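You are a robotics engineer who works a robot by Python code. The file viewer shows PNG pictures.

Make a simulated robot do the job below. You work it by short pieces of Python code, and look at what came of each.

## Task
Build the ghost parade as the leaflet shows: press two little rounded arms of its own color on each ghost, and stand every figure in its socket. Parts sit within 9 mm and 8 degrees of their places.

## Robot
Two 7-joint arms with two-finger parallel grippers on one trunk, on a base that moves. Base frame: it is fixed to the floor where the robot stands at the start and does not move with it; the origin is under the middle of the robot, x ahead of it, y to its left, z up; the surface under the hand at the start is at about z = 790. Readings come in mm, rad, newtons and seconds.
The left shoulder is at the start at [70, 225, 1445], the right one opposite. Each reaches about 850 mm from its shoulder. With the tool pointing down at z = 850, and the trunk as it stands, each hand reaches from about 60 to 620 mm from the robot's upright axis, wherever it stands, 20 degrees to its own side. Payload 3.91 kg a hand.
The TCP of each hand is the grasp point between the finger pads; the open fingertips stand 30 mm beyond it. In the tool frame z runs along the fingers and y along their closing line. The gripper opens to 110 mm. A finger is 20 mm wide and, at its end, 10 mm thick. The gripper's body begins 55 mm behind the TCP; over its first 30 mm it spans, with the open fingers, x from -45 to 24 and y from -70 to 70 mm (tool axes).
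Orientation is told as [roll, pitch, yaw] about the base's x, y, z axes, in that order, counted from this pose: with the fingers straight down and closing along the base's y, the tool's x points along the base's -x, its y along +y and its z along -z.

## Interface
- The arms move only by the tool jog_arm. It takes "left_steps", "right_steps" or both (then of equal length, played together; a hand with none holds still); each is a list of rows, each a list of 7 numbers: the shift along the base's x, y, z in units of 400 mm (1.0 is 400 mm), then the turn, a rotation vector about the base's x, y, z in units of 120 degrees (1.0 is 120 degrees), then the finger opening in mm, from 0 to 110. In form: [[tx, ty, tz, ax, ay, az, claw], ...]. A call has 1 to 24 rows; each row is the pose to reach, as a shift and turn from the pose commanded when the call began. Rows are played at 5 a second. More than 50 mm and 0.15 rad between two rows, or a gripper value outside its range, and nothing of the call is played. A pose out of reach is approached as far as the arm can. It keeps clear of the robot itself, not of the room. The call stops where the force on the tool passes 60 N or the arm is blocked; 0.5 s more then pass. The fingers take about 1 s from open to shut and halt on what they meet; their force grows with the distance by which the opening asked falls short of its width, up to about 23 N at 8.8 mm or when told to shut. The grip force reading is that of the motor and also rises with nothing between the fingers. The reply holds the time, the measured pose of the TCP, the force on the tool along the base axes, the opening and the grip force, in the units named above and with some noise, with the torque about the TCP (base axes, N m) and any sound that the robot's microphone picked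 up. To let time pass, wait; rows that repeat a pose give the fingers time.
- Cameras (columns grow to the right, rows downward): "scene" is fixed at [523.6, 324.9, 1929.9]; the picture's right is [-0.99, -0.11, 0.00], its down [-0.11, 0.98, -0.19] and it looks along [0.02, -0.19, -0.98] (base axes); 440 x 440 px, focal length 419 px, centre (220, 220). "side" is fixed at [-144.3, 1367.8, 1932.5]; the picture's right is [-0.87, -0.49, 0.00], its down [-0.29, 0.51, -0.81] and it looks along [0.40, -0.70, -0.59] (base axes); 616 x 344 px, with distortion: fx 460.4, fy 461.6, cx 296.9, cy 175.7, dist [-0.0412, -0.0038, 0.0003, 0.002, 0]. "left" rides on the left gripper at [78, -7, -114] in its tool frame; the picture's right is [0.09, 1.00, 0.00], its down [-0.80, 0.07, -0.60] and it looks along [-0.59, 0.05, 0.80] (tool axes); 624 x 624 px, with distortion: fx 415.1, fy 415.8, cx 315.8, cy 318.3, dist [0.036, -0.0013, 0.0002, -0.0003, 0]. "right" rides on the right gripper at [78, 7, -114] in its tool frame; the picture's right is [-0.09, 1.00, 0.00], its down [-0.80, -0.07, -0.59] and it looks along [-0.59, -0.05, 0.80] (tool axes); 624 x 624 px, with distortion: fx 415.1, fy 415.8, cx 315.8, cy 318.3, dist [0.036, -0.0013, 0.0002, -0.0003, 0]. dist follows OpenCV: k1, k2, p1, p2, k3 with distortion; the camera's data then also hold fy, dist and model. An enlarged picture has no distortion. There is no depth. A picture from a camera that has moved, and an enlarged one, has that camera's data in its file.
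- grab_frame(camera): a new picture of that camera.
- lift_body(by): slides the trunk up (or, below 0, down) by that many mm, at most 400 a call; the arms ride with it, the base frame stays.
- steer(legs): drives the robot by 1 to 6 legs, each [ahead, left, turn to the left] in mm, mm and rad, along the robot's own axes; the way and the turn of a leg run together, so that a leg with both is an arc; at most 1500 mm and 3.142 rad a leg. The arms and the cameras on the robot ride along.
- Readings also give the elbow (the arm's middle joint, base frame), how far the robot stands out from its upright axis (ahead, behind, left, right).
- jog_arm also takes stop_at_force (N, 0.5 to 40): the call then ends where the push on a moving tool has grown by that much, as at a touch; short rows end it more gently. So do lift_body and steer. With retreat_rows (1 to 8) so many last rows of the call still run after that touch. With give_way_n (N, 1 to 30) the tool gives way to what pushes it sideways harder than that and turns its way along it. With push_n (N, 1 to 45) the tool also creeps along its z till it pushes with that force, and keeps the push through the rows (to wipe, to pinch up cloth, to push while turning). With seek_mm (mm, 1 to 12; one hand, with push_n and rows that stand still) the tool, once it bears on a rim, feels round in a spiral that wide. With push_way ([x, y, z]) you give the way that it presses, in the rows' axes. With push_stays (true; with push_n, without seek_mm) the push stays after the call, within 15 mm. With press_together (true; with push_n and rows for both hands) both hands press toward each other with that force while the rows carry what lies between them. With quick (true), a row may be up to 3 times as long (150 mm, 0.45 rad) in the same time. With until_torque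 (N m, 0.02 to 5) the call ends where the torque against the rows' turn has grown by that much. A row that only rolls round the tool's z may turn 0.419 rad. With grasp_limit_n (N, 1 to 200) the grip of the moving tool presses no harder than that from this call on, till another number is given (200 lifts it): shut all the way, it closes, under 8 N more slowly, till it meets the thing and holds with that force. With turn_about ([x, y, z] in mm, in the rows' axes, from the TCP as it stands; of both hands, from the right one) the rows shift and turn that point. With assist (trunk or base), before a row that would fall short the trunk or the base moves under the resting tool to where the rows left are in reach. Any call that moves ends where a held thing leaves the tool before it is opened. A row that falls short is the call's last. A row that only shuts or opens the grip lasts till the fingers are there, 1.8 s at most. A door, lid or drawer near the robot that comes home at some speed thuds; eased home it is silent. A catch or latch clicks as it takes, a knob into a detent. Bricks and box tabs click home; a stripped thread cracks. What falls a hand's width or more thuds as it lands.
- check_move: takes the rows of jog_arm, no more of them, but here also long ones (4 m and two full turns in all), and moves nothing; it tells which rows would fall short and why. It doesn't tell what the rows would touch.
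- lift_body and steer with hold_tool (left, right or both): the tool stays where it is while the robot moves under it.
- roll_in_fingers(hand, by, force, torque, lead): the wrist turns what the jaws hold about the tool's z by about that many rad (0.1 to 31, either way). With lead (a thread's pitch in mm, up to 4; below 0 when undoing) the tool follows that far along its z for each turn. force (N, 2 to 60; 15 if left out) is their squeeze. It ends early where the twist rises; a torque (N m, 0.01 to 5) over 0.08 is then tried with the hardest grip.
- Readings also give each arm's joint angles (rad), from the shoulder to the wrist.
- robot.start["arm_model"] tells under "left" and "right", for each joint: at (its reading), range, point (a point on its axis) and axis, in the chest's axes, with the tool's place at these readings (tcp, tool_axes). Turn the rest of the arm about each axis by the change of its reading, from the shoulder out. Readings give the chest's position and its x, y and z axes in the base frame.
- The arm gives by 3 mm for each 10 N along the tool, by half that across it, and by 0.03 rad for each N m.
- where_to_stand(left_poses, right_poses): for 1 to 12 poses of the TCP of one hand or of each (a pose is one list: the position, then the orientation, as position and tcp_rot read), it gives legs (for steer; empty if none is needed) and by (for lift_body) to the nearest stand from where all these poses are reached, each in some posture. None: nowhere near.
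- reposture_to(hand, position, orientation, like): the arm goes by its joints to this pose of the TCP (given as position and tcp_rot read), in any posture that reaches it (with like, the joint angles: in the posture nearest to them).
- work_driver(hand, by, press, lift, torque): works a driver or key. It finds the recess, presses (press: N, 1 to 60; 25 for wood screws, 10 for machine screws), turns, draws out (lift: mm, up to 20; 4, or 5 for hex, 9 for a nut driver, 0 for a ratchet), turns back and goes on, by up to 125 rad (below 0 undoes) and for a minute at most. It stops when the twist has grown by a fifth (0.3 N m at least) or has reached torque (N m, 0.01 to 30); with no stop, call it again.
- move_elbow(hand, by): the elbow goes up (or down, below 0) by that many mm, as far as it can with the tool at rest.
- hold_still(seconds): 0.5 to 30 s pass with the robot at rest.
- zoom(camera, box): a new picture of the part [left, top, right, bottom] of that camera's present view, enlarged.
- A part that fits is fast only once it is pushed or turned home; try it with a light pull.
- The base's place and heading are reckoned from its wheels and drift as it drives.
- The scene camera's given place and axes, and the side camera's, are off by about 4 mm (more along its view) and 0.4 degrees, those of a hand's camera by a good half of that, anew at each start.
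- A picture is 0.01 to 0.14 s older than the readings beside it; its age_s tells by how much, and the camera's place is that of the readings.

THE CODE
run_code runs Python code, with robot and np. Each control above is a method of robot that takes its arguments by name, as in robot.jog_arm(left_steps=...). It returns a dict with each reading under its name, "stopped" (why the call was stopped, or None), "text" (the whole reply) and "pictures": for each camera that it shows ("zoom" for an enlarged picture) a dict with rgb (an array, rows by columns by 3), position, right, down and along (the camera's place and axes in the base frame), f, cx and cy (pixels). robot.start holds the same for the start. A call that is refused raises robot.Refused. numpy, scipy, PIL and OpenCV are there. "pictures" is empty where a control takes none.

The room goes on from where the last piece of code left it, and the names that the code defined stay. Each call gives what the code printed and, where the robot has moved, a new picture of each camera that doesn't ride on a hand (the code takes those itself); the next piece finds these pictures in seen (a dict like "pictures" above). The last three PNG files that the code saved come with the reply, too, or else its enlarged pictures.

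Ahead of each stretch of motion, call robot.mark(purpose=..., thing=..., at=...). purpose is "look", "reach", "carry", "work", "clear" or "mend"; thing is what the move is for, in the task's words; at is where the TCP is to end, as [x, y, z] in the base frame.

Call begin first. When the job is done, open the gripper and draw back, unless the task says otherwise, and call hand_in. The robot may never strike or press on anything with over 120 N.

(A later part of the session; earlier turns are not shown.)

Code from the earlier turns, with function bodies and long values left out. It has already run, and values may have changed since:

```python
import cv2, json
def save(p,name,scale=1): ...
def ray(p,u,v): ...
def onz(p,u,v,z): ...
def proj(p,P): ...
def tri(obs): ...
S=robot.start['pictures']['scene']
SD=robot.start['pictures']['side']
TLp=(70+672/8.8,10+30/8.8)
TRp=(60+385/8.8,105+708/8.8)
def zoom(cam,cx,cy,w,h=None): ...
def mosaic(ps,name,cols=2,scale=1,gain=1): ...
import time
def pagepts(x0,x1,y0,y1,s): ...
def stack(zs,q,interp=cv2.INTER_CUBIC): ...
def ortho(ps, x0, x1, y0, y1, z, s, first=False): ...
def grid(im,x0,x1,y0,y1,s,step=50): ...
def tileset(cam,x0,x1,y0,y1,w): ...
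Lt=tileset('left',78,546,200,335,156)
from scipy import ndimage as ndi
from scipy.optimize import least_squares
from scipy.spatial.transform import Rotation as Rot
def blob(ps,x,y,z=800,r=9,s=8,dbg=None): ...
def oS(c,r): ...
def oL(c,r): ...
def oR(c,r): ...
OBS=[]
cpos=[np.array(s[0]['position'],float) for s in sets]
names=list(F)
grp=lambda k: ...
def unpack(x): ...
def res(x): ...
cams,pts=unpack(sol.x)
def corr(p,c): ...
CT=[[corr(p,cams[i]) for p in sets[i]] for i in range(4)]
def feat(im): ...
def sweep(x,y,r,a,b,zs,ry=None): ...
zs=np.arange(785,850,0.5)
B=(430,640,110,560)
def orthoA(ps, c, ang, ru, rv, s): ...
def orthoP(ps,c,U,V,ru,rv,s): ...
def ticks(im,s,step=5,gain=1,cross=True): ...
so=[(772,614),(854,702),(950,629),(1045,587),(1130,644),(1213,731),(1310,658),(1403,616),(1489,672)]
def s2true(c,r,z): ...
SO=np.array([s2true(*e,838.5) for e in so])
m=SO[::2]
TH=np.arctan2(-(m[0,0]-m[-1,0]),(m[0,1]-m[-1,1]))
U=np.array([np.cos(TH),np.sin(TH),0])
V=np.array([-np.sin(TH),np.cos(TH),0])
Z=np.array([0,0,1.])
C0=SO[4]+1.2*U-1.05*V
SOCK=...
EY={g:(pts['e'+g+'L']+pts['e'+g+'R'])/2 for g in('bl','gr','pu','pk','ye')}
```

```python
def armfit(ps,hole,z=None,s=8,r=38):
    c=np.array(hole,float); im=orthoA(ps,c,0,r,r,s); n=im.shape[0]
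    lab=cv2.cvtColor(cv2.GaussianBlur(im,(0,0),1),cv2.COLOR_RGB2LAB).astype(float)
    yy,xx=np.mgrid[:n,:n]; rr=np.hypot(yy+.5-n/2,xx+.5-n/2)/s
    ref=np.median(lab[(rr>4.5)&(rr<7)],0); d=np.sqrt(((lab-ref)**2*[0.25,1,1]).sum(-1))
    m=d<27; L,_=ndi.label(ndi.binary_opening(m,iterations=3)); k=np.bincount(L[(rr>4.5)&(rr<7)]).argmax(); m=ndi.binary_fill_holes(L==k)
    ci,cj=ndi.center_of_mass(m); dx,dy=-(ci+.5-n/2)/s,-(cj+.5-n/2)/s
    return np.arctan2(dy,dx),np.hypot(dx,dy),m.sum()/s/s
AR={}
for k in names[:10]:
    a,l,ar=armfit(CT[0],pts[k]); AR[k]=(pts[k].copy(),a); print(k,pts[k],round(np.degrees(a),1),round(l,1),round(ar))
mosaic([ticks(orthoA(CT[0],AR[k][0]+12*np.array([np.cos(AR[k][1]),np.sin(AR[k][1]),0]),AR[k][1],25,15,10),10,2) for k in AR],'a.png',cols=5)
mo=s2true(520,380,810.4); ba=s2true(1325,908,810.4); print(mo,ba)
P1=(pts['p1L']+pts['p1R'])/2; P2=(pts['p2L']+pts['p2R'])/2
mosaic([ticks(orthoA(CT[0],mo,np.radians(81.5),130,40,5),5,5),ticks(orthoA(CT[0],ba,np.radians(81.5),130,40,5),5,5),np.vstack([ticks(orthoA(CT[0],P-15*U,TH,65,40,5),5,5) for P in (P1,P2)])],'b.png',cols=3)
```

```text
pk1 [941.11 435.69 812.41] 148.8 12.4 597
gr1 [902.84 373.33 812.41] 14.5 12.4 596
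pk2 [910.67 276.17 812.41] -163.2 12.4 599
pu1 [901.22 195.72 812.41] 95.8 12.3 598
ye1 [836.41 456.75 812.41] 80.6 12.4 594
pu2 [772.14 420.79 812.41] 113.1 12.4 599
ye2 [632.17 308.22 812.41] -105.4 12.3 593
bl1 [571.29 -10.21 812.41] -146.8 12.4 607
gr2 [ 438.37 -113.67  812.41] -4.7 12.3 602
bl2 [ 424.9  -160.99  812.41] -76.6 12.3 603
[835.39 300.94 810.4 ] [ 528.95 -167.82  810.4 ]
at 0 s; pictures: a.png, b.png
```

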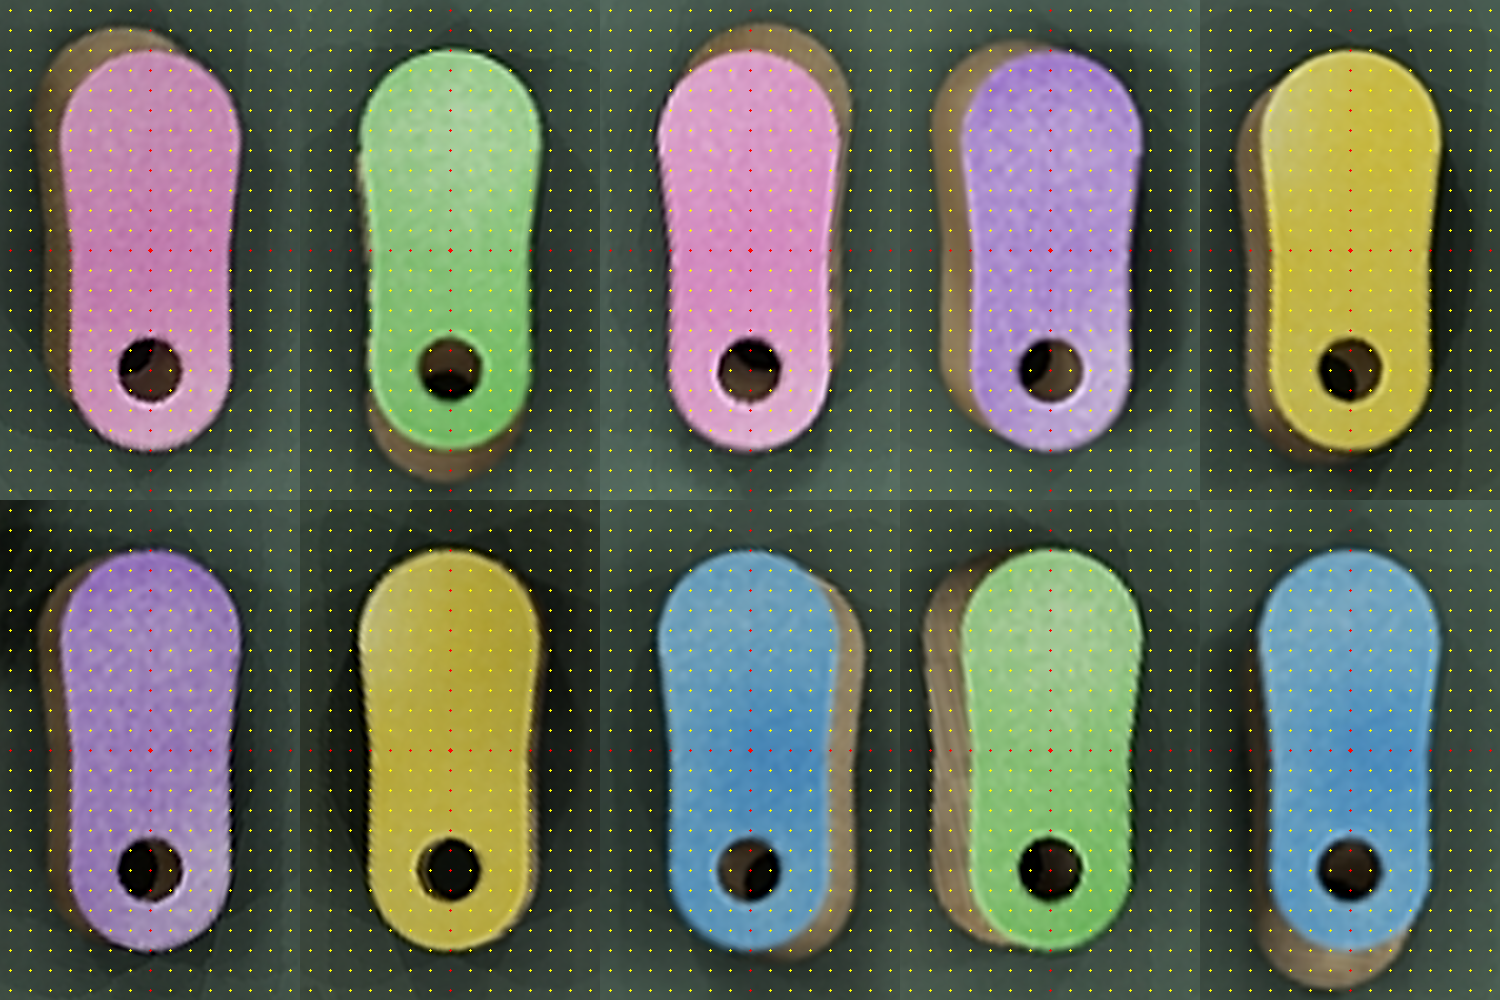

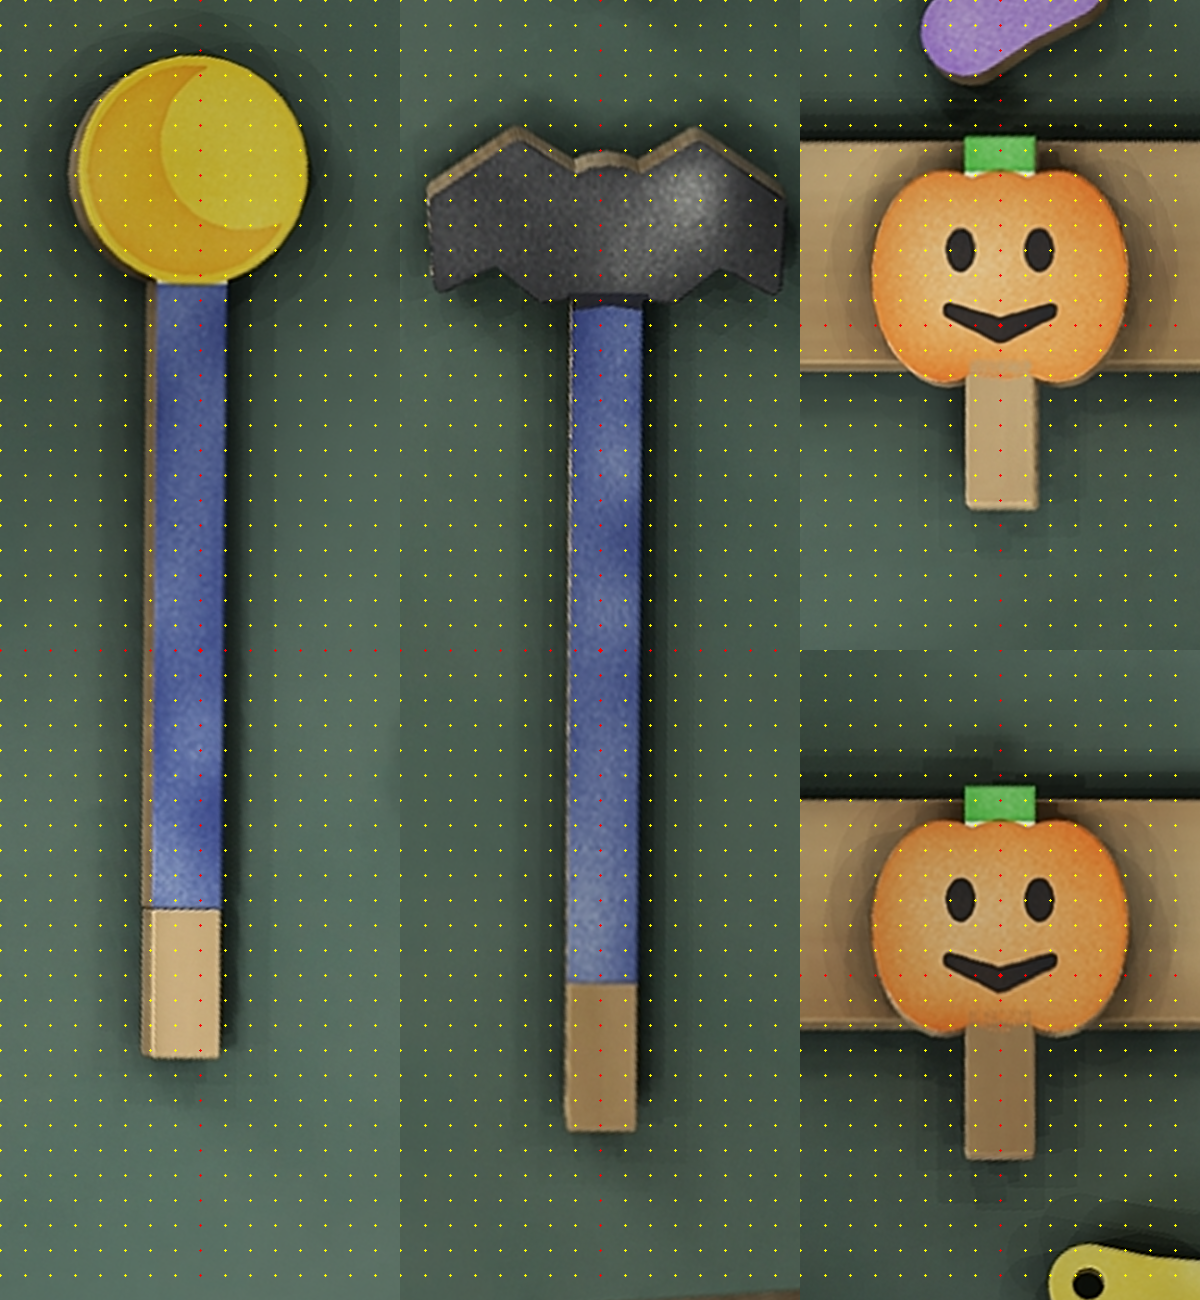

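```python
def dirv(a): return np.array([np.cos(a),np.sin(a),0.])
def perp(a): return np.array([-np.sin(a),np.cos(a),0.])
a0=np.radians(81.5)
# figures: tab end point (top face), heading
FIG={'moon':(mo-81.6*dirv(a0)+2.9*perp(a0),np.radians(81.02)),'bat':(ba-96.2*dirv(a0)-0.2*perp(a0),np.radians(81.08)),
     'p1':(P1-51.8*U,TH),'p2':(P2-51.8*U,TH)}
GL={'bl':140.8,'pu':140.8,'gr':122.8,'pk':122.8,'ye':122.8}
for g in EY: FIG[g]=(EY[g]-GL[g]*U,TH)
AM=robot.start['arm_model']
def rotm(ax,a):
    x,y,z=ax; K=np.array([[0,-z,y],[z,0,-x],[-y,x,0]]); return np.eye(3)+np.sin(a)*K+(1-np.cos(a))*K@K
MD={}
for h in AM:
    m=AM[h]; ax=np.array(m['axis']); ax/=np.linalg.norm(ax,axis=1)[:,None]
    MD[h]=(np.array(m['at']),np.array(m['range']),np.array(m['point']),ax,np.array(m['tcp']),np.array(m['tool_axes']).T)
def fk(h,q):
    at,rg,pt,ax,tcp,ta=MD[h]; R=np.eye(3); t=np.zeros(3); P=[];A=[]
    for i in range(7):
        P.append(R@pt[i]+t); A.append(R@ax[i]); Ri=rotm(ax[i],q[i]-at[i])
        t=t+R@(pt[i]-Ri@pt[i]); R=R@Ri
    return R@tcp+t,R@ta,np.array(P),np.array(A)
for h in MD:
    p,R,P,A=fk(h,np.zeros(7)); print(h,p,'\n',R,'\n',np.c_[P,A])
R0=np.diag([-1.,1,-1])
def rpy2R(r): return Rot.from_euler('xyz',r).as_matrix()@R0
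def R2rpy(R): return Rot.from_matrix(R@R0.T).as_euler('xyz')
def toolR(d,x):
    d=np.array(d,float)/np.linalg.norm(d); x=np.array(x,float); x-=d*(x@d); x/=np.linalg.norm(x); return np.c_[x,np.cross(d,x),d]
def down(yaw): return rpy2R([0,0,yaw])
r=robot.where_to_stand(left_poses=[[941,436,834,0,0,np.radians(-31)],[543,160,854,0,0,1.0],[640,-248,950,0,-0.8,0],[425,-161,834,0,0,-1.3],[901,196,834,0,0,-1.4]])
print(r['text'])
```

```text
left [  68.24  224.21 -849.24] 
 [[-1. -0.  0.]
 [-0.  1.  0.]
 [-0.  0. -1.]] 
 [[  65.7   152.9     0.6     0.     -1.     -0.  ]
 [  65.7   222.9     0.7     1.      0.      0.  ]
 [  65.97  223.09  -89.29   -0.     -0.      1.  ]
 [  86.63  223.35 -299.21    0.     -1.     -0.  ]
 [  67.44  223.83 -584.28    1.      0.      0.  ]
 [  67.68  223.87 -659.24    0.     -1.     -0.  ]
 [  67.84  223.99 -714.24   -0.     -0.      1.  ]]
right [  68.14 -225.83 -850.  ] 
 [[-1.  0.  0.]
 [ 0.  1.  0.]
 [-0.  0. -1.]] 
 [[  65.7  -157.1     0.2     0.     -1.     -0.  ]
 [  65.7  -227.1     0.1    -1.      0.     -0.  ]
 [  65.97 -226.95  -89.9     0.      0.     -1.  ]
 [  86.56 -226.64 -299.89   -0.     -1.     -0.  ]
 [  67.39 -226.25 -584.97   -1.      0.     -0.  ]
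 [  67.6  -226.08 -660.     -0.     -1.     -0.  ]
 [  67.7  -225.97 -715.      0.      0.     -1.  ]]
legs: [[150.0, 300.0, 0.0], [0.0, 0.0, -1.047]]
by: -400.0
at 0 s; pictures: scene, side
```

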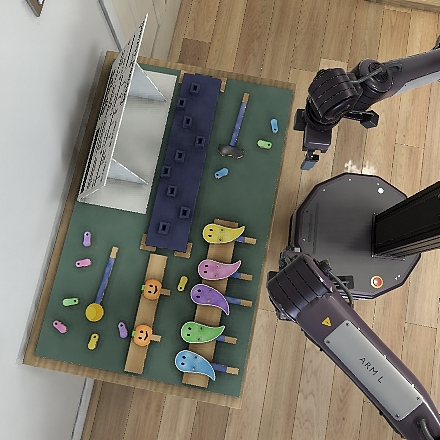

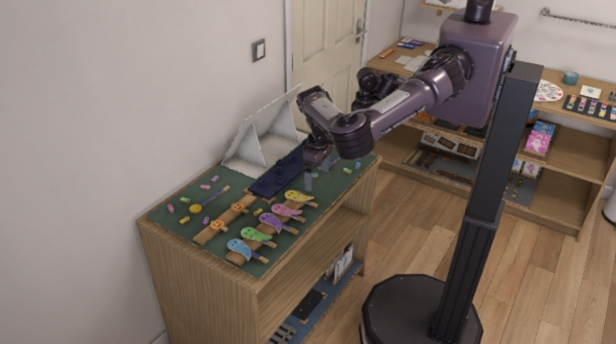

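```python
def ik(h,p,R,q0,it=60,null=None,fix7=False):
    rg=MD[h][1]; q=q0.copy()
    for i in range(it):
        pp,RR,P,A=fk(h,q); e=np.r_[(p-pp)/300,Rot.from_matrix(R@RR.T).as_rotvec()]
        J=np.vstack([np.cross(A,pp-P).T/300,A.T])
        if fix7: J[:,6]=0
        if np.linalg.norm(e)<1e-4 and null is None: break
        n=np.linalg.norm(e); e=e*min(1,0.4/max(n,1e-9))
        Ji=J.T@np.linalg.inv(J@J.T+1e-4*np.eye(6)); dq=Ji@e
        if null is not None: dq+=(np.eye(7)-Ji@J)@null(q)
        dq*=min(1,0.5/max(abs(dq).max(),1e-9)); q=np.clip(q+dq,rg[:,0],rg[:,1])
    pp,RR,P,A=fk(h,q)
    return q,np.linalg.norm(p-pp)+300*np.linalg.norm(Rot.from_matrix(R@RR.T).as_rotvec()),P
# closed-form family of postures, left arm, chest frame
SH=np.array([65.7,222.9,0.7])
def family(p,R,n=120):
    # sample q7,q6 -> J5 frame ; solve q6 so that the shoulder lies in the elbow plane
    d=R[:,2]; W=p-190*d; out=[]; rg=MD['left'][1]
    L1=np.hypot(300,20); L2=np.hypot(285,20)
    for q7 in np.linspace(-3,3,n):
        R6=R@R0.T@rotm([0,0,1],-q7)
        q6=np.linspace(-2.007,2.007,161)
        x5=np.cos(q6)[:,None]*R6[:,0]-np.sin(q6)[:,None]*R6[:,2]; z5=np.sin(q6)[:,None]*R6[:,0]+np.cos(q6)[:,None]*R6[:,2]
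        P5=W+75*z5; s=SH-P5; sx=(s*x5).sum(1); sr=np.sqrt(np.maximum((s*s).sum(1)-sx**2,0))
        f=np.hypot(sx-20,sr-285)-L1
        for i in np.nonzero(f[:-1]*f[1:]<0)[0]:
            t=f[i]/(f[i]-f[i+1]); a=q6[i]+t*(q6[i+1]-q6[i])
            x=np.cos(a)*R6[:,0]-np.sin(a)*R6[:,2]; z=np.sin(a)*R6[:,0]+np.cos(a)*R6[:,2]; y=R6[:,1]
            p5=W+75*z; s1=SH-p5; zf=s1-x*(s1@x); zf/=np.linalg.norm(zf)
            q5=np.arctan2(zf@y,zf@z); E=p5+285*zf+20*x
            ua=SH-E; q4=np.arctan2(ua@x,ua@zf)+np.arctan2(20,300)
            if abs(q5)>1.466 or not(0.035<q4<2.513): continue
            R4=np.c_[x,np.cross(zf,x),zf]; R3=R4@rotm([0,-1,0],-q4)
            e=Rot.from_matrix(R3).as_euler('YXZ')
            for q1,q2,q3 in[(-e[0],e[1],e[2]),(((-e[0]+np.pi+1.2)%(2*np.pi))-1.2,np.pi-e[1],(e[2]+2*np.pi)%(2*np.pi)-np.pi)]:
                q=np.array([q1,q2,q3,q4,q5,a,q7])
                if (q>rg[:,0]).all() and (q<rg[:,1]).all(): out.append((q,E))
    return out
q=np.array(robot.start['left_joint angles']); p,R,P,A=fk('left',q); fam=family(p,R,60)
print(q,p)
for qq,E in fam: print(qq,E,np.linalg.norm(fk('left',qq)[0]-p).round(1))
r=robot.check_move(left_steps=[[0.3,0,0.3,0,0,0,50],[0.3,0.5,0.3,0,0,-0.5,50],[0.3,0.5,0.3,0,0,1,50]]); print(r)
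```

```text
[ 0.99  1.11 -1.27  1.93 -1.44 -0.31  2.34] [ 390.88  276.22 -377.55]
[-0.07  0.33 -0.17  2.02  0.82 -2.   -0.56] [  65.06  317.56 -284.69] 1.7
[-0.1   0.23 -0.08  2.04  0.6  -1.97 -0.46] [  55.91  291.07 -292.  ] 1.7
[-0.12  0.14  0.01  2.05  0.39 -1.95 -0.36] [  50.82  266.03 -296.5 ] 1.7
[-0.12  0.06  0.09  2.05  0.19 -1.94 -0.25] [  49.47  241.97 -298.93] 1.7
[-0.11 -0.03  0.17  2.06 -0.02 -1.94 -0.15] [  51.75  218.63 -299.62] 1.7
[-0.09 -0.11  0.25  2.05 -0.22 -1.94 -0.05] [  57.67  195.87 -298.65] 1.7
[-0.06 -0.19  0.34  2.05 -0.43 -1.95  0.05] [  67.28  173.56 -295.9 ] 1.7
[-0.01 -0.27  0.43  2.03 -0.64 -1.98  0.15] [  80.8   151.46 -290.99] 1.7
[ 1.38  1.12 -1.75  1.96 -1.28 -0.21  2.39] [211.73 483.92 -30.41] 1.6
[ 1.86  0.99 -2.34  1.99 -1.02 -0.07  2.49] [238.03 466.67  36.59] 1.6
[-1.07  2.32  0.48  2.02 -0.79  0.02  2.59] [260.21 435.64  86.27] 1.6
[-0.97  2.51  0.28  2.04 -0.58  0.08  2.69] [278.89 396.29 122.75] 1.6
{'stopped': None, 'text': 'left hand would fall short: row 3 (row 3: joint 5, 7 at its end (1 is at the shoulder); short by 2.0 mm and 0.768 rad; another posture of the arm reaches the last pose; with assist the robot looks for a place from which the rows are in reach)', 'left hand would fall short': 'row 3 (row 3: joint 5, 7 at its end (1 is at the shoulder); short by 2.0 mm and 0.768 rad; another posture of the arm reaches the last pose; with assist the robot looks for a place from which the rows are in reach)', 'pictures': {}}
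at 0 s; pictures: scene, side
```

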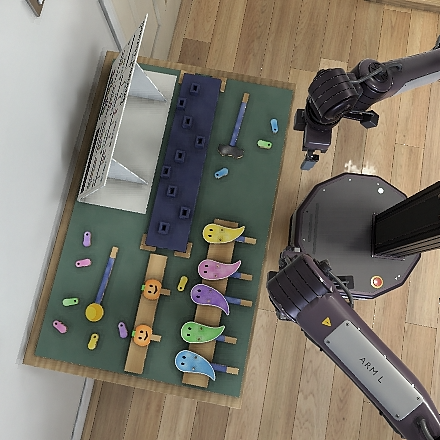

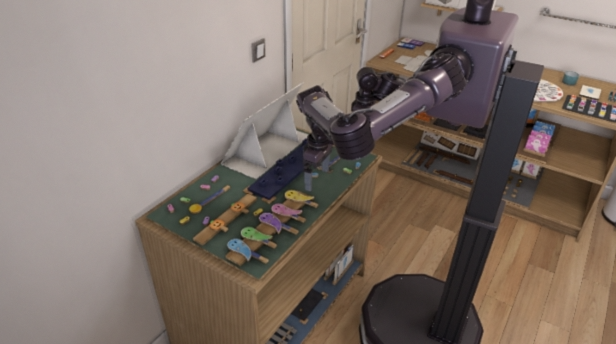

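```python
ZM=802.4
def figR(h,n,a):  # tool axes for a figure with head direction h, face normal n, tilt a
    return toolR(-np.sin(a)*h-np.cos(a)*n,-np.cos(a)*h+np.sin(a)*n)
KP={}
for f,(e,hd) in FIG.items():
    h=dirv(hd)
    if f in('moon','bat'): L,a=120,np.radians(30)
    elif f in('p1','p2'): L,a=47,np.radians(40)
    else: L,a=GL[f]-5,np.radians(40)
    R=figR(h,Z,a); KP[f+'_g']=(e+L*h-4*Z-22*R[:,2],R)
    R=figR(Z,-U,a); KP[f+'_s']=(SOCK[f]+(L-22)*Z-22*R[:,2],R); KP[f+'_h']=(SOCK[f]+(L+25)*Z-22*R[:,2],R)
def wrap(a): return (a+np.pi)%(2*np.pi)-np.pi
ARMANG=np.radians(25)
def peg(g,side): return EY[g]-29*U+side*13.5*V
OPT={}
for k,(hp,al) in AR.items():
    OPT[k]=[(hp*[1,1,0]+[0,0,834],down(al+o)) for o in(0,np.pi)]
for g in EY:
    for s in(1,-1): OPT[g+'peg%d'%s]=[(peg(g,s)+31.5*Z,down(TH+s*(np.pi/2-ARMANG)+o)) for o in(0,np.pi)]
rgL=MD['left'][1]
def tochest(st,p,R):
    Rz=rotm([0,0,1],st[2]); return Rz.T@(p-np.array([st[0],st[1],st[3]])),Rz.T@R
def best(st,p,R,n=31):
    fam=family(*tochest(st,p,R),n=n); b=(-1,None,None)
    for q,E in fam:
        if E[2]>-40 or E[2]+st[3]<930: continue
        m=min((q-rgL[:,0]).min(),(rgL[:,1]-q).min())
        if m>b[0]: b=(m,q,E)
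    return b
def score(st,verbose=False):
    out={k:best(st,*v) for k,v in KP.items()}
    for k,v in OPT.items(): out[k]=max((best(st,*o) for o in v),key=lambda t:t[0])
    if verbose:
        for k,v in out.items(): print(k,round(v[0],2),v[1],v[2])
    return sorted((round(v[0],2),k) for k,v in out.items())[:5]
t0=time.time()
for hd in(-45,-60,-75):
  for y in(200,280,360):
    for z in(1220,1280):
        x=396+0.079*y-285
        print(hd,y,z,[(float(a),b) for a,b in score((x,y,np.radians(hd),z))])
print(time.time()-t0)
```

```text
-45 200 1220 [(-1.0, 'bl_g'), (-1.0, 'gr_g'), (-1.0, 'p1_g'), (-1.0, 'p2_g'), (-1.0, 'pk_g')]
-45 200 1280 [(-1.0, 'p1_g'), (-1.0, 'p2_g'), (-1.0, 'pk1'), (-1.0, 'pk_g'), (0.06, 'pu_g')]
-45 280 1220 [(-1.0, 'bl_g'), (-1.0, 'gr_g'), (-1.0, 'gr_s'), (-1.0, 'p1_g'), (-1.0, 'p2_g')]
-45 280 1280 [(-1.0, 'gr_h'), (-1.0, 'gr_s'), (-1.0, 'p1_g'), (-1.0, 'pu_g'), (0.0, 'p2_g')]
-45 360 1220 [(-1.0, 'bat_h'), (-1.0, 'bat_s'), (-1.0, 'bl2'), (-1.0, 'bl_g'), (-1.0, 'gr2')]
-45 360 1280 [(-1.0, 'bat_h'), (-1.0, 'bat_s'), (-1.0, 'bl2'), (-1.0, 'gr2'), (-1.0, 'gr_h')]
-60 200 1220 [(-1.0, 'bl_g'), (-1.0, 'blpeg-1'), (-1.0, 'blpeg1'), (-1.0, 'p1_g'), (-1.0, 'p2_g')]
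-60 200 1280 [(-1.0, 'pk1'), (0.08, 'pk_h'), (0.08, 'pupeg1'), (0.11, 'pk_g'), (0.13, 'bl_g')]
-60 280 1220 [(-1.0, 'gr_g'), (-1.0, 'p1_g'), (-1.0, 'p2_g'), (-1.0, 'pk_g'), (-1.0, 'pu_g')]
-60 280 1280 [(0.06, 'pu_g'), (0.09, 'p1_g'), (0.12, 'gr_g'), (0.12, 'p2_g'), (0.19, 'pk_h')]
-60 360 1220 [(-1.0, 'bl_g'), (-1.0, 'gr_g'), (-1.0, 'gr_h'), (-1.0, 'gr_s'), (-1.0, 'p1_g')]
-60 360 1280 [(-1.0, 'bat_s'), (-1.0, 'gr_g'), (-1.0, 'gr_h'), (-1.0, 'gr_s'), (0.1, 'p1_g')]
-75 200 1220 [(-1.0, 'bl_g'), (-1.0, 'bl_h'), (-1.0, 'blpeg-1'), (-1.0, 'gr_g'), (-1.0, 'p1_h')]
-75 200 1280 [(-1.0, 'bl_g'), (-1.0, 'gr_g'), (-1.0, 'pk1'), (-1.0, 'pk_h'), (0.07, 'bl_h')]
-75 280 1220 [(-1.0, 'bl_g'), (-1.0, 'p1_g'), (-1.0, 'p2_g'), (-1.0, 'pk_g'), (-1.0, 'pk_h')]
-75 280 1280 [(-1.0, 'bl_g'), (0.0, 'pk_g'), (0.03, 'ye_g'), (0.08, 'pk_h'), (0.12, 'p2_g')]
-75 360 1220 [(-1.0, 'gr_g'), (-1.0, 'p1_g'), (-1.0, 'p2_g'), (-1.0, 'pk_g'), (-1.0, 'pu_g')]
-75 360 1280 [(0.06, 'pk_g'), (0.12, 'pu_g'), (0.14, 'bl_g'), (0.15, 'gr_g'), (0.17, 'p2_g')]
11.89883542060852
at 0 s; pictures: none, as the robot has not moved
```

```python
a=zoom('scene',345,237,150); b=zoom('side',325,140,150,84); c=zoom('scene',335,120,110); d=zoom('side',275,110,130,73)
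save(a,'a.png',2); mosaic([b,d],'b.png',cols=1,scale=2); save(c,'c.png',2)
Sc=corr(S,cams[0]); SDc=corr(SD,cams[1])
print(tri([(Sc,*TRp),(SDc,130+281/616*260,70+74/346*230*346/545+42)]))
for n,p in (('a',a),('b',b),('c',c),('d',d)): print(n,p['f'],p['cx'],p['cy'])
za,zb,zc,zd=a,b,c,d
```

```text
(array([828.83,  78.53, 934.1 ]), [13.526302855014738, 13.526302855015068])
a 1229.0 -146.7 170.1
b 1887.3 192.6 319.5
c 1675.9 -240.0 620.0
d 2173.9 412.2 483.6
at 0 s; pictures: a.png, b.png, c.png
```

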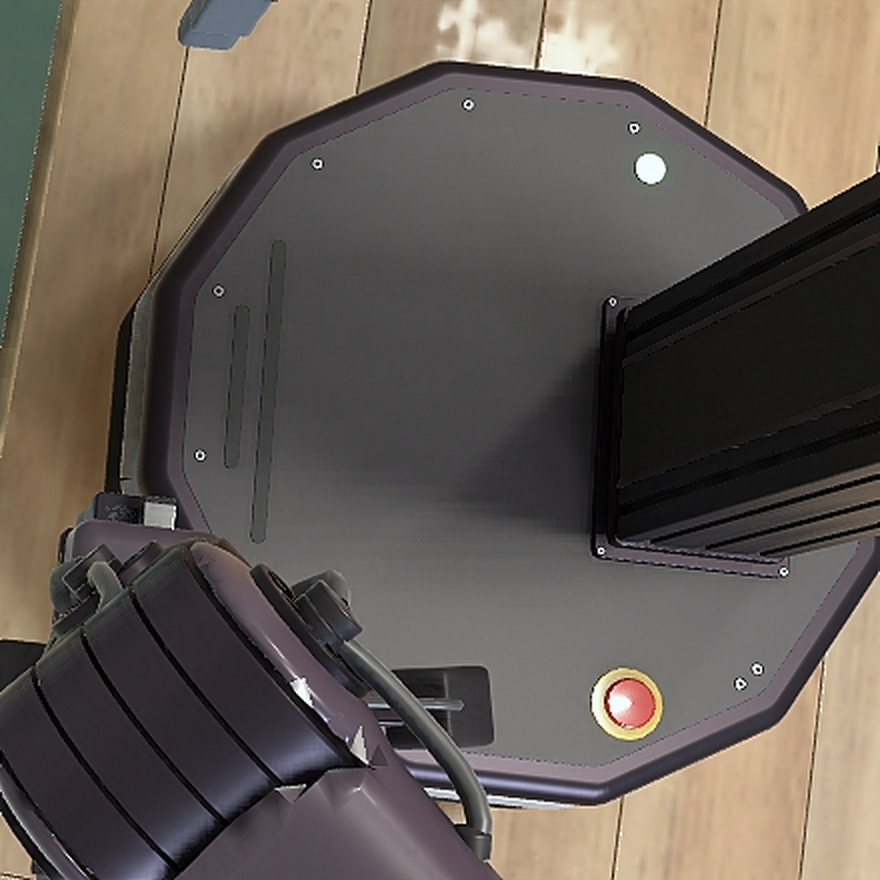

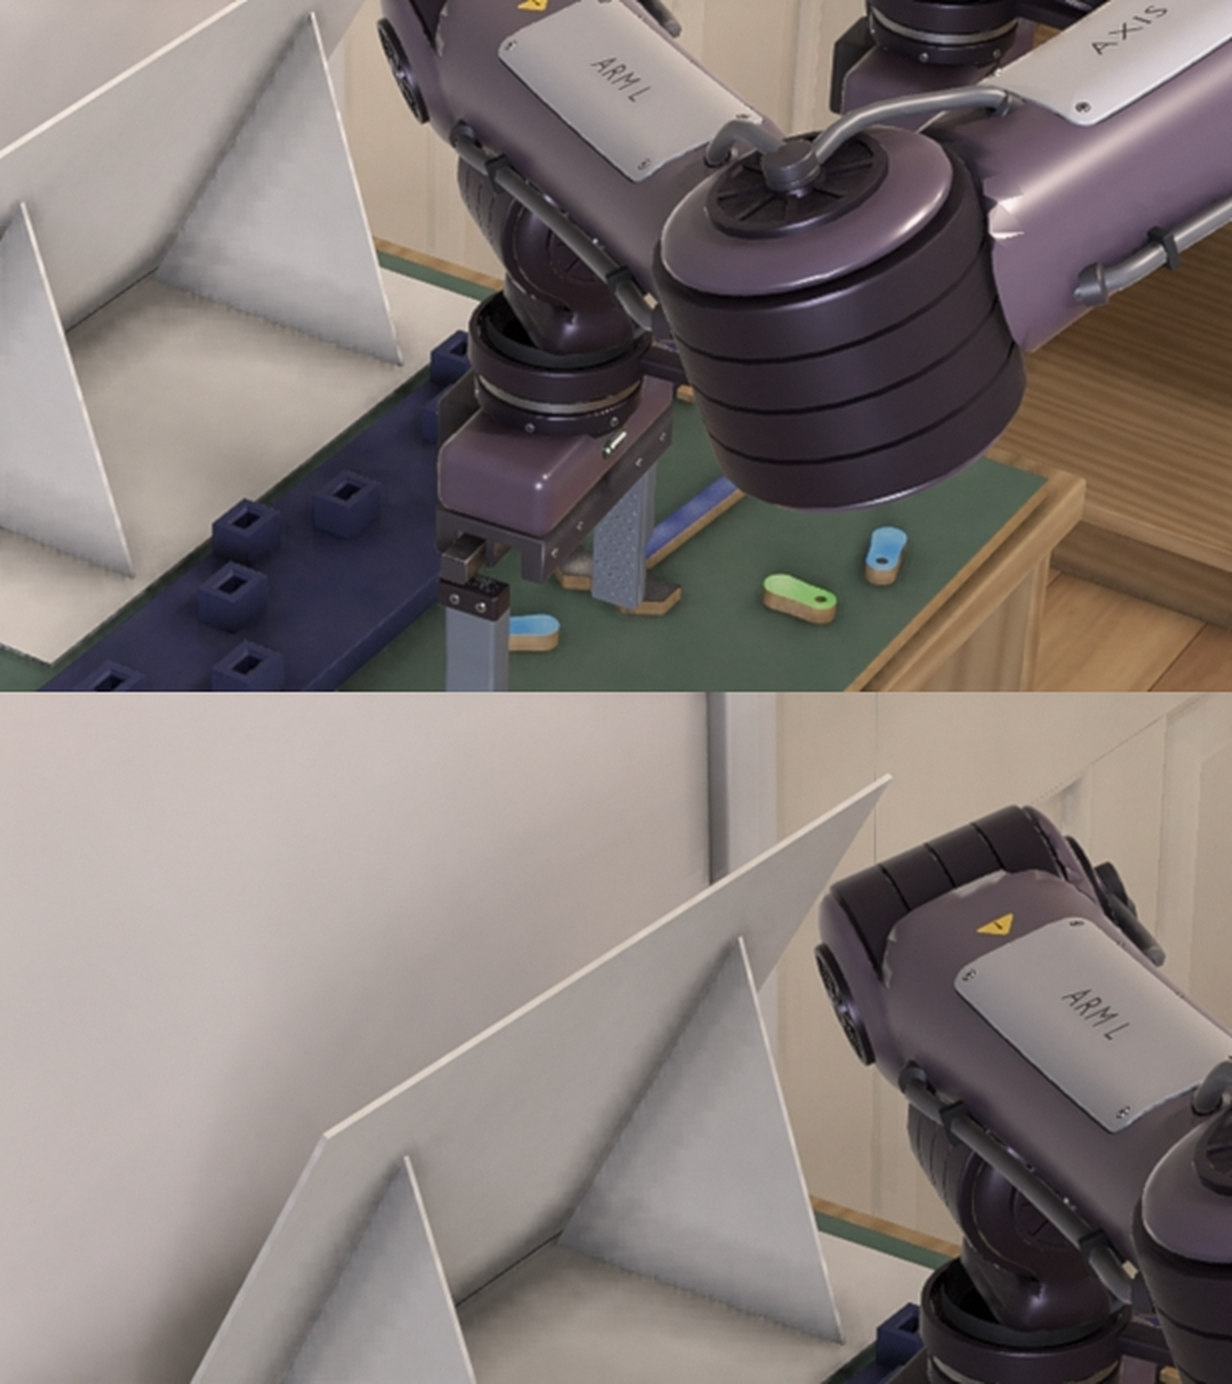

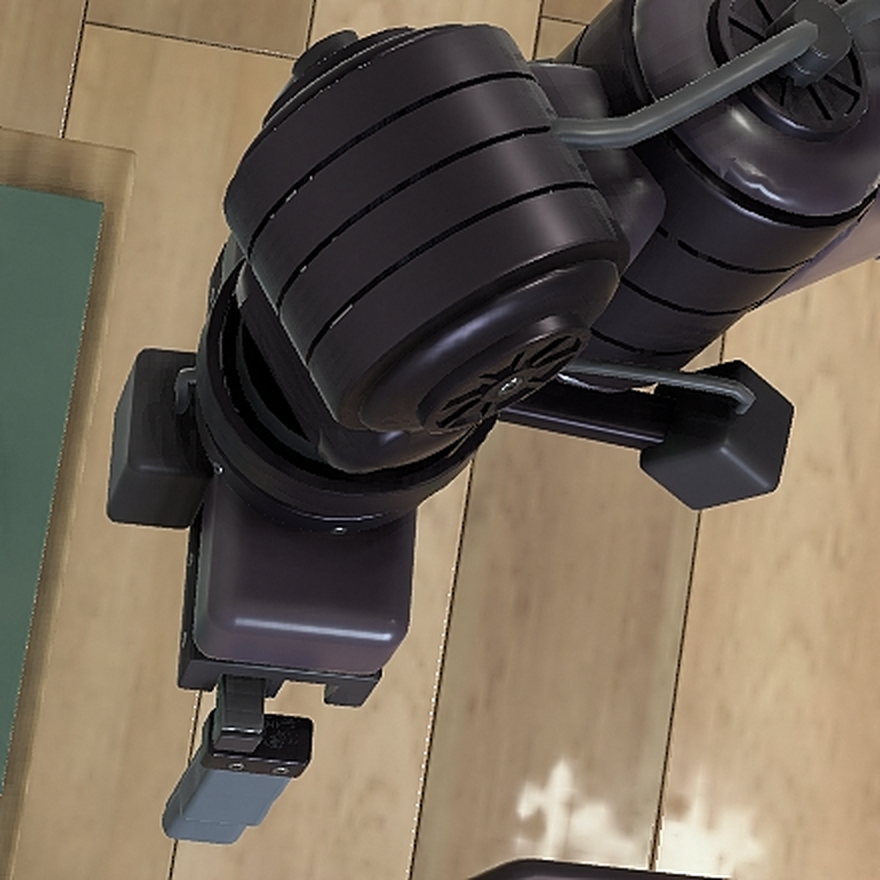

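```python
zdc=corr(zd,cams[1])
print(tri([(Sc,*TRp),(zdc,163,221.5)]),tri([(Sc,*TLp),(zdc,445,41.5)]))
zac=corr(za,cams[0])
for z in(30,200,250,300): print(z,[onz(zac,u/2,v/2,z)[:2] for u,v in((120,325),(440,62),(637,80),(598,805),(775,730))])
# cabinet front edge (top) 
e1=s2true(27,1048,791); e2=s2true(1566,1172,791); print(e1,e2)
for f,(e,hd) in FIG.items():
    h=dirv(hd)
    if f in('moon','bat'): L,a=120,np.radians(22)
    elif f in('p1','p2'): L,a=47,np.radians(35)
    else: L,a=GL[f]-1,np.radians(28)
    R=figR(h,Z,a); KP[f+'_g']=(e+L*h-4*Z-22*R[:,2],R)
    R=figR(Z,-U,a); KP[f+'_s']=(SOCK[f]+(L-22)*Z-22*R[:,2],R); KP[f+'_h']=(SOCK[f]+(L+25)*Z-22*R[:,2],R)
for hd in(-55,-62,-70):
  for y in(280,310,340):
    for z in(1280,1300,1320):
        x=396+0.079*y-292
        print(hd,y,z,[(float(a),b) for a,b in score((x,y,np.radians(hd),z))])
```

```text
(array([ 798.01,  116.81, 1066.65]), [0.7881598845219189, 0.7881598845220401]) (array([ 768.13, -302.46, 1064.98]), [1.2902006237012416, 1.2902006237012131])
30 [array([246.25, -81.24]), array([   8.6 , -325.07]), array([-149.21, -327.9 ]), array([-144.55,  247.8 ]), array([-276.05,  176.19])]
200 [array([271.14, -44.74]), array([  54.76, -266.74]), array([ -88.93, -269.32]), array([-84.69, 254.85]), array([-204.41,  189.65])]
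250 [array([278.46, -34.  ]), array([  68.34, -249.58]), array([ -71.2 , -252.09]), array([-67.08, 256.92]), array([-183.34,  193.6 ])]
300 [array([285.78, -23.27]), array([  81.91, -232.43]), array([ -53.46, -234.86]), array([-49.47, 258.99]), array([-162.27,  197.56])]
[444.15 591.85 791.  ] [ 373.31 -318.94  791.  ]
-55 280 1280 [(-1.0, 'pk_g'), (0.0, 'gr_g'), (0.0, 'pu_g'), (0.03, 'p1_g'), (0.14, 'ye_g')]
-55 280 1300 [(0.05, 'pk_g'), (0.11, 'pu_g'), (0.12, 'gr_g'), (0.12, 'pk1'), (0.2, 'bl_g')]
-55 280 1320 [(-1.0, 'gr_s'), (-1.0, 'pk1'), (0.16, 'pk_g'), (0.2, 'bl_g'), (0.2, 'pu_g')]
-55 310 1280 [(-1.0, 'gr_h'), (-1.0, 'gr_s'), (0.08, 'ye_g'), (0.11, 'p2_g'), (0.14, 'p1_g')]
-55 310 1300 [(-1.0, 'gr_h'), (-1.0, 'gr_s'), (0.16, 'p2_g'), (0.17, 'ye_g'), (0.18, 'p1_g')]
-55 310 1320 [(-1.0, 'bat_s'), (-1.0, 'gr_h'), (-1.0, 'gr_s'), (-1.0, 'pk1'), (0.19, 'bl_g')]
-55 340 1280 [(-1.0, 'bat_s'), (-1.0, 'gr_h'), (-1.0, 'gr_s'), (-1.0, 'pu_g'), (0.01, 'bl_g')]
-55 340 1300 [(-1.0, 'bat_h'), (-1.0, 'bat_s'), (-1.0, 'gr_h'), (-1.0, 'gr_s'), (0.1, 'bl_g')]
-55 340 1320 [(-1.0, 'bat_h'), (-1.0, 'bat_s'), (-1.0, 'gr_h'), (-1.0, 'gr_s'), (-1.0, 'pu1')]
-62 280 1280 [(-1.0, 'pu_g'), (0.02, 'pk_g'), (0.03, 'p1_g'), (0.1, 'gr_g'), (0.1, 'p2_g')]
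-62 280 1300 [(0.02, 'pu_g'), (0.14, 'pk_g'), (0.2, 'bl_g'), (0.2, 'gr_g'), (0.2, 'ye_g')]
-62 280 1320 [(-1.0, 'pk1'), (0.13, 'pu_g'), (0.16, 'gr_g'), (0.19, 'pupeg-1'), (0.2, 'bl_g')]
-62 310 1280 [(-1.0, 'gr_g'), (-1.0, 'pk_g'), (-1.0, 'pu_g'), (0.07, 'p1_g'), (0.07, 'ye_g')]
-62 310 1300 [(0.0, 'pk_g'), (0.09, 'gr_g'), (0.18, 'p2_g'), (0.18, 'ye_g'), (0.2, 'bl_g')]
-62 310 1320 [(-1.0, 'gr_s'), (0.15, 'pk1'), (0.19, 'gr_g'), (0.2, 'bl_g'), (0.2, 'pk_g')]
-62 340 1280 [(-1.0, 'gr_h'), (-1.0, 'gr_s'), (0.01, 'ye_g'), (0.06, 'p2_g'), (0.09, 'p1_g')]
-62 340 1300 [(-1.0, 'gr_h'), (-1.0, 'gr_s'), (0.12, 'ye_g'), (0.14, 'p1_g'), (0.19, 'pu_g')]
-62 340 1320 [(-1.0, 'bat_s'), (-1.0, 'gr_h'), (-1.0, 'gr_s'), (0.18, 'bl_g'), (0.2, 'ye_g')]
-70 280 1280 [(-1.0, 'p2_g'), (0.0, 'bl_g'), (0.06, 'pk_g'), (0.11, 'p1_g'), (0.12, 'pu_g')]
-70 280 1300 [(0.1, 'pk_g'), (0.11, 'bl_g'), (0.17, 'pk1'), (0.19, 'pk_h'), (0.2, 'gr_g')]
-70 280 1320 [(-1.0, 'pk1'), (0.1, 'bl_g'), (0.15, 'gr_g'), (0.17, 'pk_h'), (0.19, 'pkpeg1')]
-70 310 1280 [(-1.0, 'pk_g'), (-1.0, 'pu_g'), (0.0, 'p1_g'), (0.06, 'bl_g'), (0.07, 'p2_g')]
-70 310 1300 [(-1.0, 'pu_g'), (0.12, 'pk_g'), (0.17, 'bl_g'), (0.2, 'gr_g'), (0.2, 'pk_h')]
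-70 310 1320 [(-1.0, 'pk1'), (0.12, 'pu_g'), (0.13, 'bl_g'), (0.14, 'gr_g'), (0.18, 'grpeg-1')]
-70 340 1280 [(-1.0, 'gr_g'), (-1.0, 'pk_g'), (0.03, 'pu_g'), (0.04, 'grpeg1'), (0.04, 'ye_g')]
-70 340 1300 [(-1.0, 'pk_g'), (0.04, 'gr_g'), (0.06, 'pu_g'), (0.15, 'ye_g'), (0.16, 'p2_g')]
-70 340 1320 [(-1.0, 'gr_s'), (0.15, 'bl_g'), (0.16, 'gr_g'), (0.17, 'pu_g'), (0.2, 'blpeg-1')]
at 0 s; pictures: none, as the robot has not moved
```

```python
last=robot.start
LOG=[]
def show(r,h='left'):
    print('t',r['clock'],'stop',r['stopped'],'p',np.array(r[h+'_position']),'rpy',np.degrees(r[h+'_tcp_rot']).round(1),'F',r[h+'_contact_force'],'M',r[h+'_moment'],'open',r[h+'_opening'],'grip',r[h+'_grip_force'])
    print('   q',np.array(r[h+'_joint angles']),'elbow',r[h+'_elbow'],'chest',r['chest position'])
    known=('clock','left_','right_','trunk','robot x','stands','chest')
    for l in r['text'].split('\n'):
        if not l.startswith(known): print('   >>',l)
def upd(r,v=True):
    global last
    last=r; LOG.append({k:x for k,x in r.items() if k!='pictures'})
    if v: show(r)
    return r
th=np.radians(-62); D=np.array([123.,274.]); c,s=np.cos(-th/2),np.sin(-th/2)
v=np.array([[c,-s],[s,c]])@D*(th/2)/np.sin(th/2); print(v)
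robot.mark(purpose='reach',thing='bat',at=[557,56,1065])
r=upd(robot.steer(legs=[[float(v[0]),float(v[1]),float(th)]]))
print(r['text'])
```

```text
[-37.49 313.28]
t 3.6 stop None p [ 550.5   45.3 1062.9] rpy [ -0.1   0.2 -62.7] F [-0.5, -0.1, -1.1] M [-0.02, 0.04, -0.01] open 109.8 grip 0.1
   q [ 0.99  1.11 -1.27  1.93 -1.44 -0.31  2.34] elbow [645.6, 313.2, 1368.7] chest [124.0, 267.8, 1444.7]
clock: 3.6
left_position: [550.5, 45.3, 1062.9]
left_tcp_rot: [-0.002, 0.004, -1.095]
left_contact_force: [-0.5, -0.1, -1.1]
left_moment: [-0.02, 0.04, -0.01]
left_opening: 109.8
left_grip_force: 0.1
left_joint angles: [0.993, 1.107, -1.272, 1.929, -1.443, -0.312, 2.337]
left_elbow: [645.6, 313.2, 1368.7]
right_position: [259.9, -79.2, 1082.0]
right_tcp_rot: [-0.001, 0.002, -1.096]
right_contact_force: [0.0, -0.6, 0.3]
right_moment: [0.0, -0.02, -0.02]
right_opening: 110.0
right_grip_force: 0.1
right_joint angles: [-0.003, 0.01, -0.564, 2.0, 0.014, -1.99, 0.552]
right_elbow: [-34.9, 93.4, 1145.6]
trunk travel left (down, up): [-940.0, 0.0]
robot x, y, heading: [120.7, 269.5, -1.101]
stands out: [474.0, 265.0, 560.0, 288.0]
chest position: [124.0, 267.8, 1444.7]
chest axes: [[0.4566, -0.8897, -0.0032], [0.8897, 0.4566, -0.0016], [0.0029, -0.0021, 1.0]]
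at 4 s; pictures: scene, side
```

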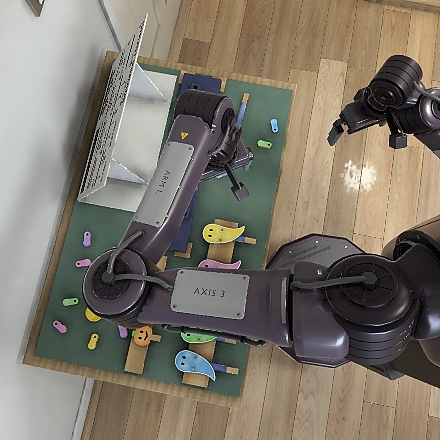

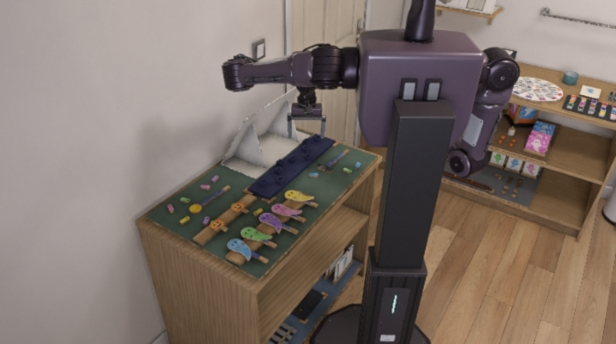

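```python
def snap(cam='left'):
    r=robot.grab_frame(camera=cam); return r
r=snap(); print(r.keys()); pL=r['pictures']['left']; save(pL,'a.png',1.5); print({a:b for a,b in pL.items() if a!='rgb'})
for i in range(4):
    r=snap(); print(r['pictures']['left']['position'],r['pictures']['left']['along']*1000, r.get('left_position'))
z=robot.zoom(camera='left',box=[200,200,304,304]); print(z.keys(),z['pictures']['zoom']['position'],z['pictures']['zoom']['along']*1000)
```

```text
dict_keys(['stopped', 'text', 'taken', 'pictures'])
{'position': array([ 509.3,  111.2, 1177.2]), 'right': array([ 0.84,  0.53, -0.  ]), 'down': array([ 0.43, -0.68,  0.59]), 'along': array([ 0.31, -0.5 , -0.81]), 'f': 415.1, 'cx': 315.8, 'cy': 318.3, 'fy': 415.8, 'dist': array([ 0.04, -0.  ,  0.  , -0.  ,  0.  ]), 'model': 'radial', 'age_s': 0.032}
[ 509.3  111.2 1177.2] [ 314.2 -501.3 -806.1] None
[ 509.3  111.2 1177.2] [ 314.2 -501.3 -806.1] None
[ 509.3  111.2 1177.2] [ 314.2 -501.3 -806.1] None
[ 509.3  111.2 1177.2] [ 314.2 -501.3 -806.1] None
dict_keys(['stopped', 'text', '6.02 times; it has an f, cx and cy of its own', 'pictures']) [ 509.3  111.2 1177.2] [ 314.2 -501.3 -806.1]
at 4 s; pictures: a.png
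```

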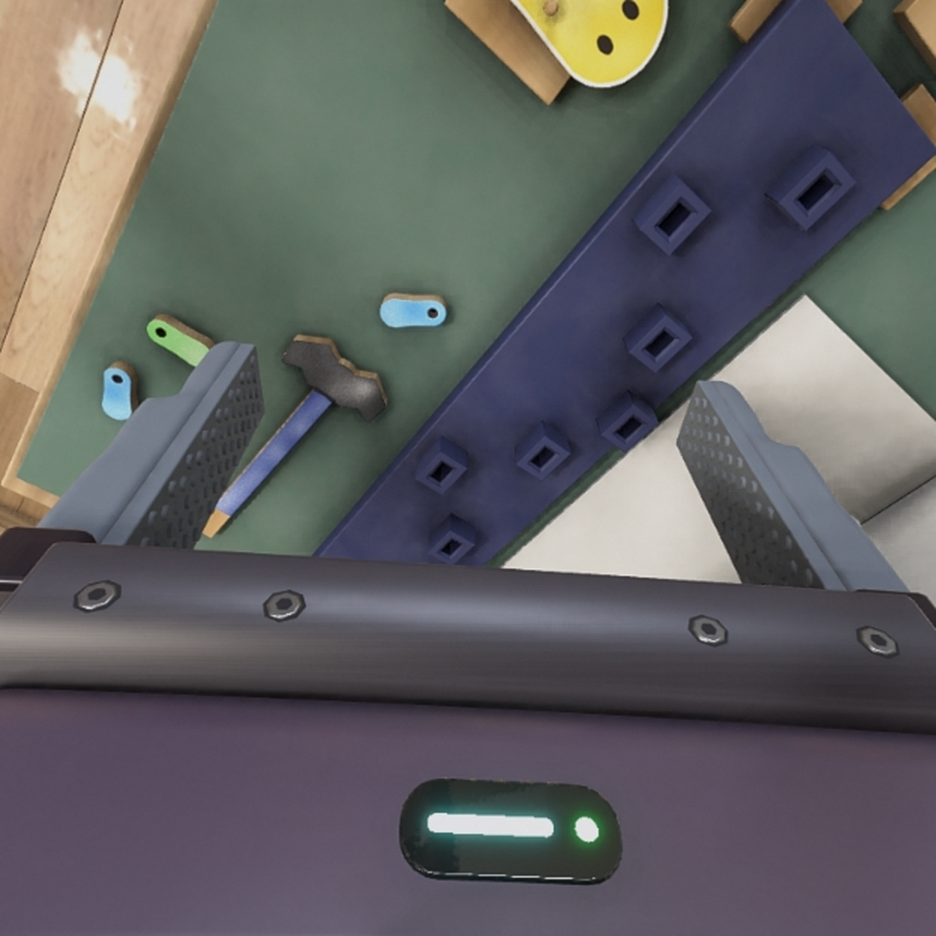

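```python
def camR(p): 
    M=np.c_[p['right'],p['down'],p['along']].astype(float); u,_,vt=np.linalg.svd(M); return u@vt
def setcam(p,pos,R):
    q=dict(p); q['position']=pos; q['right'],q['down'],q['along']=R[:,0],R[:,1],R[:,2]; return q
VIEWS=[]  # (pos,R,[(name,ray in camera axes)],after_drive)
p0=Lt[0]; Rl=camR(p0)
VIEWS.append((np.array(p0['position']),Rl,[(k,Rl.T@(P-cpos[2])) for k,ci,P in OBS if ci==2],False))
FIXOBS=[o for o in OBS if o[1]!=2]
CAL={'mount':np.r_[Rl.T@cams[2,:3],Rl.T@cams[2,3:]],'T':np.zeros(3),'cams':cams.copy(),'pts':dict(pts)}
PIV=np.array([600.,150,0])
def T2W(P):
    T=CAL['T']; return (np.asarray(P)-PIV)@rotm([0,0,1],T[2]).T+PIV+[T[0],T[1],0]
def hc(p):  # corrected hand picture, present frame
    R=camR(p); m=CAL['mount']; return setcam(p,np.array(p['position'])+R@m[:3],R@Rot.from_rotvec(m[3:]).as_matrix())
def fc(p,i=0):  # corrected fixed-camera picture, present frame
    q=corr(p,CAL['cams'][i]); return setcam(q,T2W(q['position']),rotm([0,0,1],CAL['T'][2])@camR(q))
def LM(k): return T2W(CAL['pts'][k])
def hzoom(P,w=104,base=None):
    base=base or snap()['pictures']['left']
    u,v=proj(hc(base),P); u=min(max(u,w/2),624-w/2); v=min(max(v,w/2),624-w/2)
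    return zoom('left',u,v,w)
def observe(keys,guess=None,name='obs.png',r=9):
    base=snap()['pictures']['left']; ob=[]; dbg=[]
    for k in keys:
        P=LM(k) if guess is None else guess[k]
        dist=np.linalg.norm(P-base['position']); z=hzoom(P,max(104,min(200,415*32/dist)),base); zc=hc(z)
        Q,a=blob([zc],P[0],P[1],P[2],r=r,dbg=dbg); ob.append((k,camR(zc).T@(Q-zc['position']))); print(k,'off',Q-LM(k),'area',round(a,1))
    VIEWS.append((np.array(base['position']),camR(base),ob,True))
    if name: mosaic(dbg,name,cols=min(8,len(dbg)))
def solve():
    nv=len(VIEWS); nl=len(names)
    def un(x):
        return x[:24].reshape(4,6),x[24:27],x[27:30],x[30:30+2*nl].reshape(-1,2),x[30+2*nl:].reshape(-1,6)
    def rs(x):
        cm,zs,T,xy,vn=un(x); PT={k:np.array([*xy[i],zs[grp(k)]]) for i,k in enumerate(names)}; r=[]
        Rs=[Rot.from_rotvec(cm[i,3:]).as_matrix() for i in range(4)]
        for k,ci,P in FIXOBS:
            o=cpos[ci]+cm[ci,:3]; d=Rs[ci]@(P-cpos[ci]); X=PT[k]; r+=list((o+d*(X[2]-o[2])/d[2]-X)[:2]/(0.25 if ci==1 else 0.1))
        Rt=rotm([0,0,1],T[2])
        for (pos,R,ob,aft),n in zip(VIEWS,vn):
            o=pos+R@cm[2,:3]+n[:3]; RR=Rot.from_rotvec(n[3:]).as_matrix()@R@Rs[2]
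            for k,d in ob:
                X=PT[k]
                if aft: X=Rt@(X-PIV)+PIV+[T[0],T[1],0]
                d=RR@d; r+=list((o+d*(X[2]-o[2])/d[2]-X)[:2]/0.12)
            r+=list(n[:3]/0.3)+list(n[3:]/0.0012)
        for ci in range(4):
            sp,sr=(3,0.3) if ci<2 else (1.6,0.17); r+=list(cm[ci,:3]/sp)+list(cm[ci,3:]/np.radians(sr))
        r+=list(T/[10,10,0.03]); return np.array(r)
    cm=CAL['cams'].copy(); cm[2]=CAL['mount']
    x0=np.r_[cm.ravel(),CAL['pts']['pk1'][2],CAL['pts']['eblL'][2],CAL['pts']['p1L'][2],CAL['T'],np.concatenate([CAL['pts'][k][:2] for k in names]),np.zeros(6*nv)]
    s=least_squares(rs,x0,x_scale='jac'); cm,zs,T,xy,vn=un(s.x)
    CAL.update(mount=cm[2].copy(),T=T.copy(),cams=cm.copy(),pts={k:np.array([*xy[i],zs[grp(k)]]) for i,k in enumerate(names)})
    sd=np.sqrt(np.diag(np.linalg.inv(s.jac.T@s.jac)))
    print('rms',np.sqrt(np.mean(s.fun**2)).round(2),'mount',cm[2,:3],np.degrees(cm[2,3:]),'+-',sd[12:15],'T',T[:2],np.degrees(T[2]).round(3),'z',zs,'+-',sd[24].round(2))
    print('view noise',np.abs(vn[:,:3]).max().round(2),np.degrees(np.abs(vn[:,3:]).max()).round(3))
pc=hc(pL)
g={k:onz(pc,u/1.5,v/1.5,pts[k][2]) for k,(u,v) in {'bl1':(433,313),'gr2':(161,332),'bl2':(117,379),'eyeR':(605,44)}.items()}
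observe(list(g),g); solve()
print(np.array(last['left_position'])+rpy2R(last['left_tcp_rot'])@[78,-7,-114],pL['position'])
```

```text
bl1 off [ -6.75 -13.23   0.  ] area 32.8
gr2 off [ -8.78 -10.86   0.  ] area 32.8
bl2 off [ -9.66 -10.57   0.  ] area 33.4
eyeR off [ -3.81 -13.03   0.  ] area 43.1
rms 0.29 mount [ 0.06 -1.06 -1.88] [-0.09  0.09  0.06] +- [1.13 1.21 1.09] T [ -4.   -13.44] -1.05 z [812.69 822.69 822.7 ] +- 1.54
view noise 0.1 0.023
[ 508.96  111.13 1177.22] [ 509.3  111.2 1177.2]
at 4 s; pictures: obs.png
```

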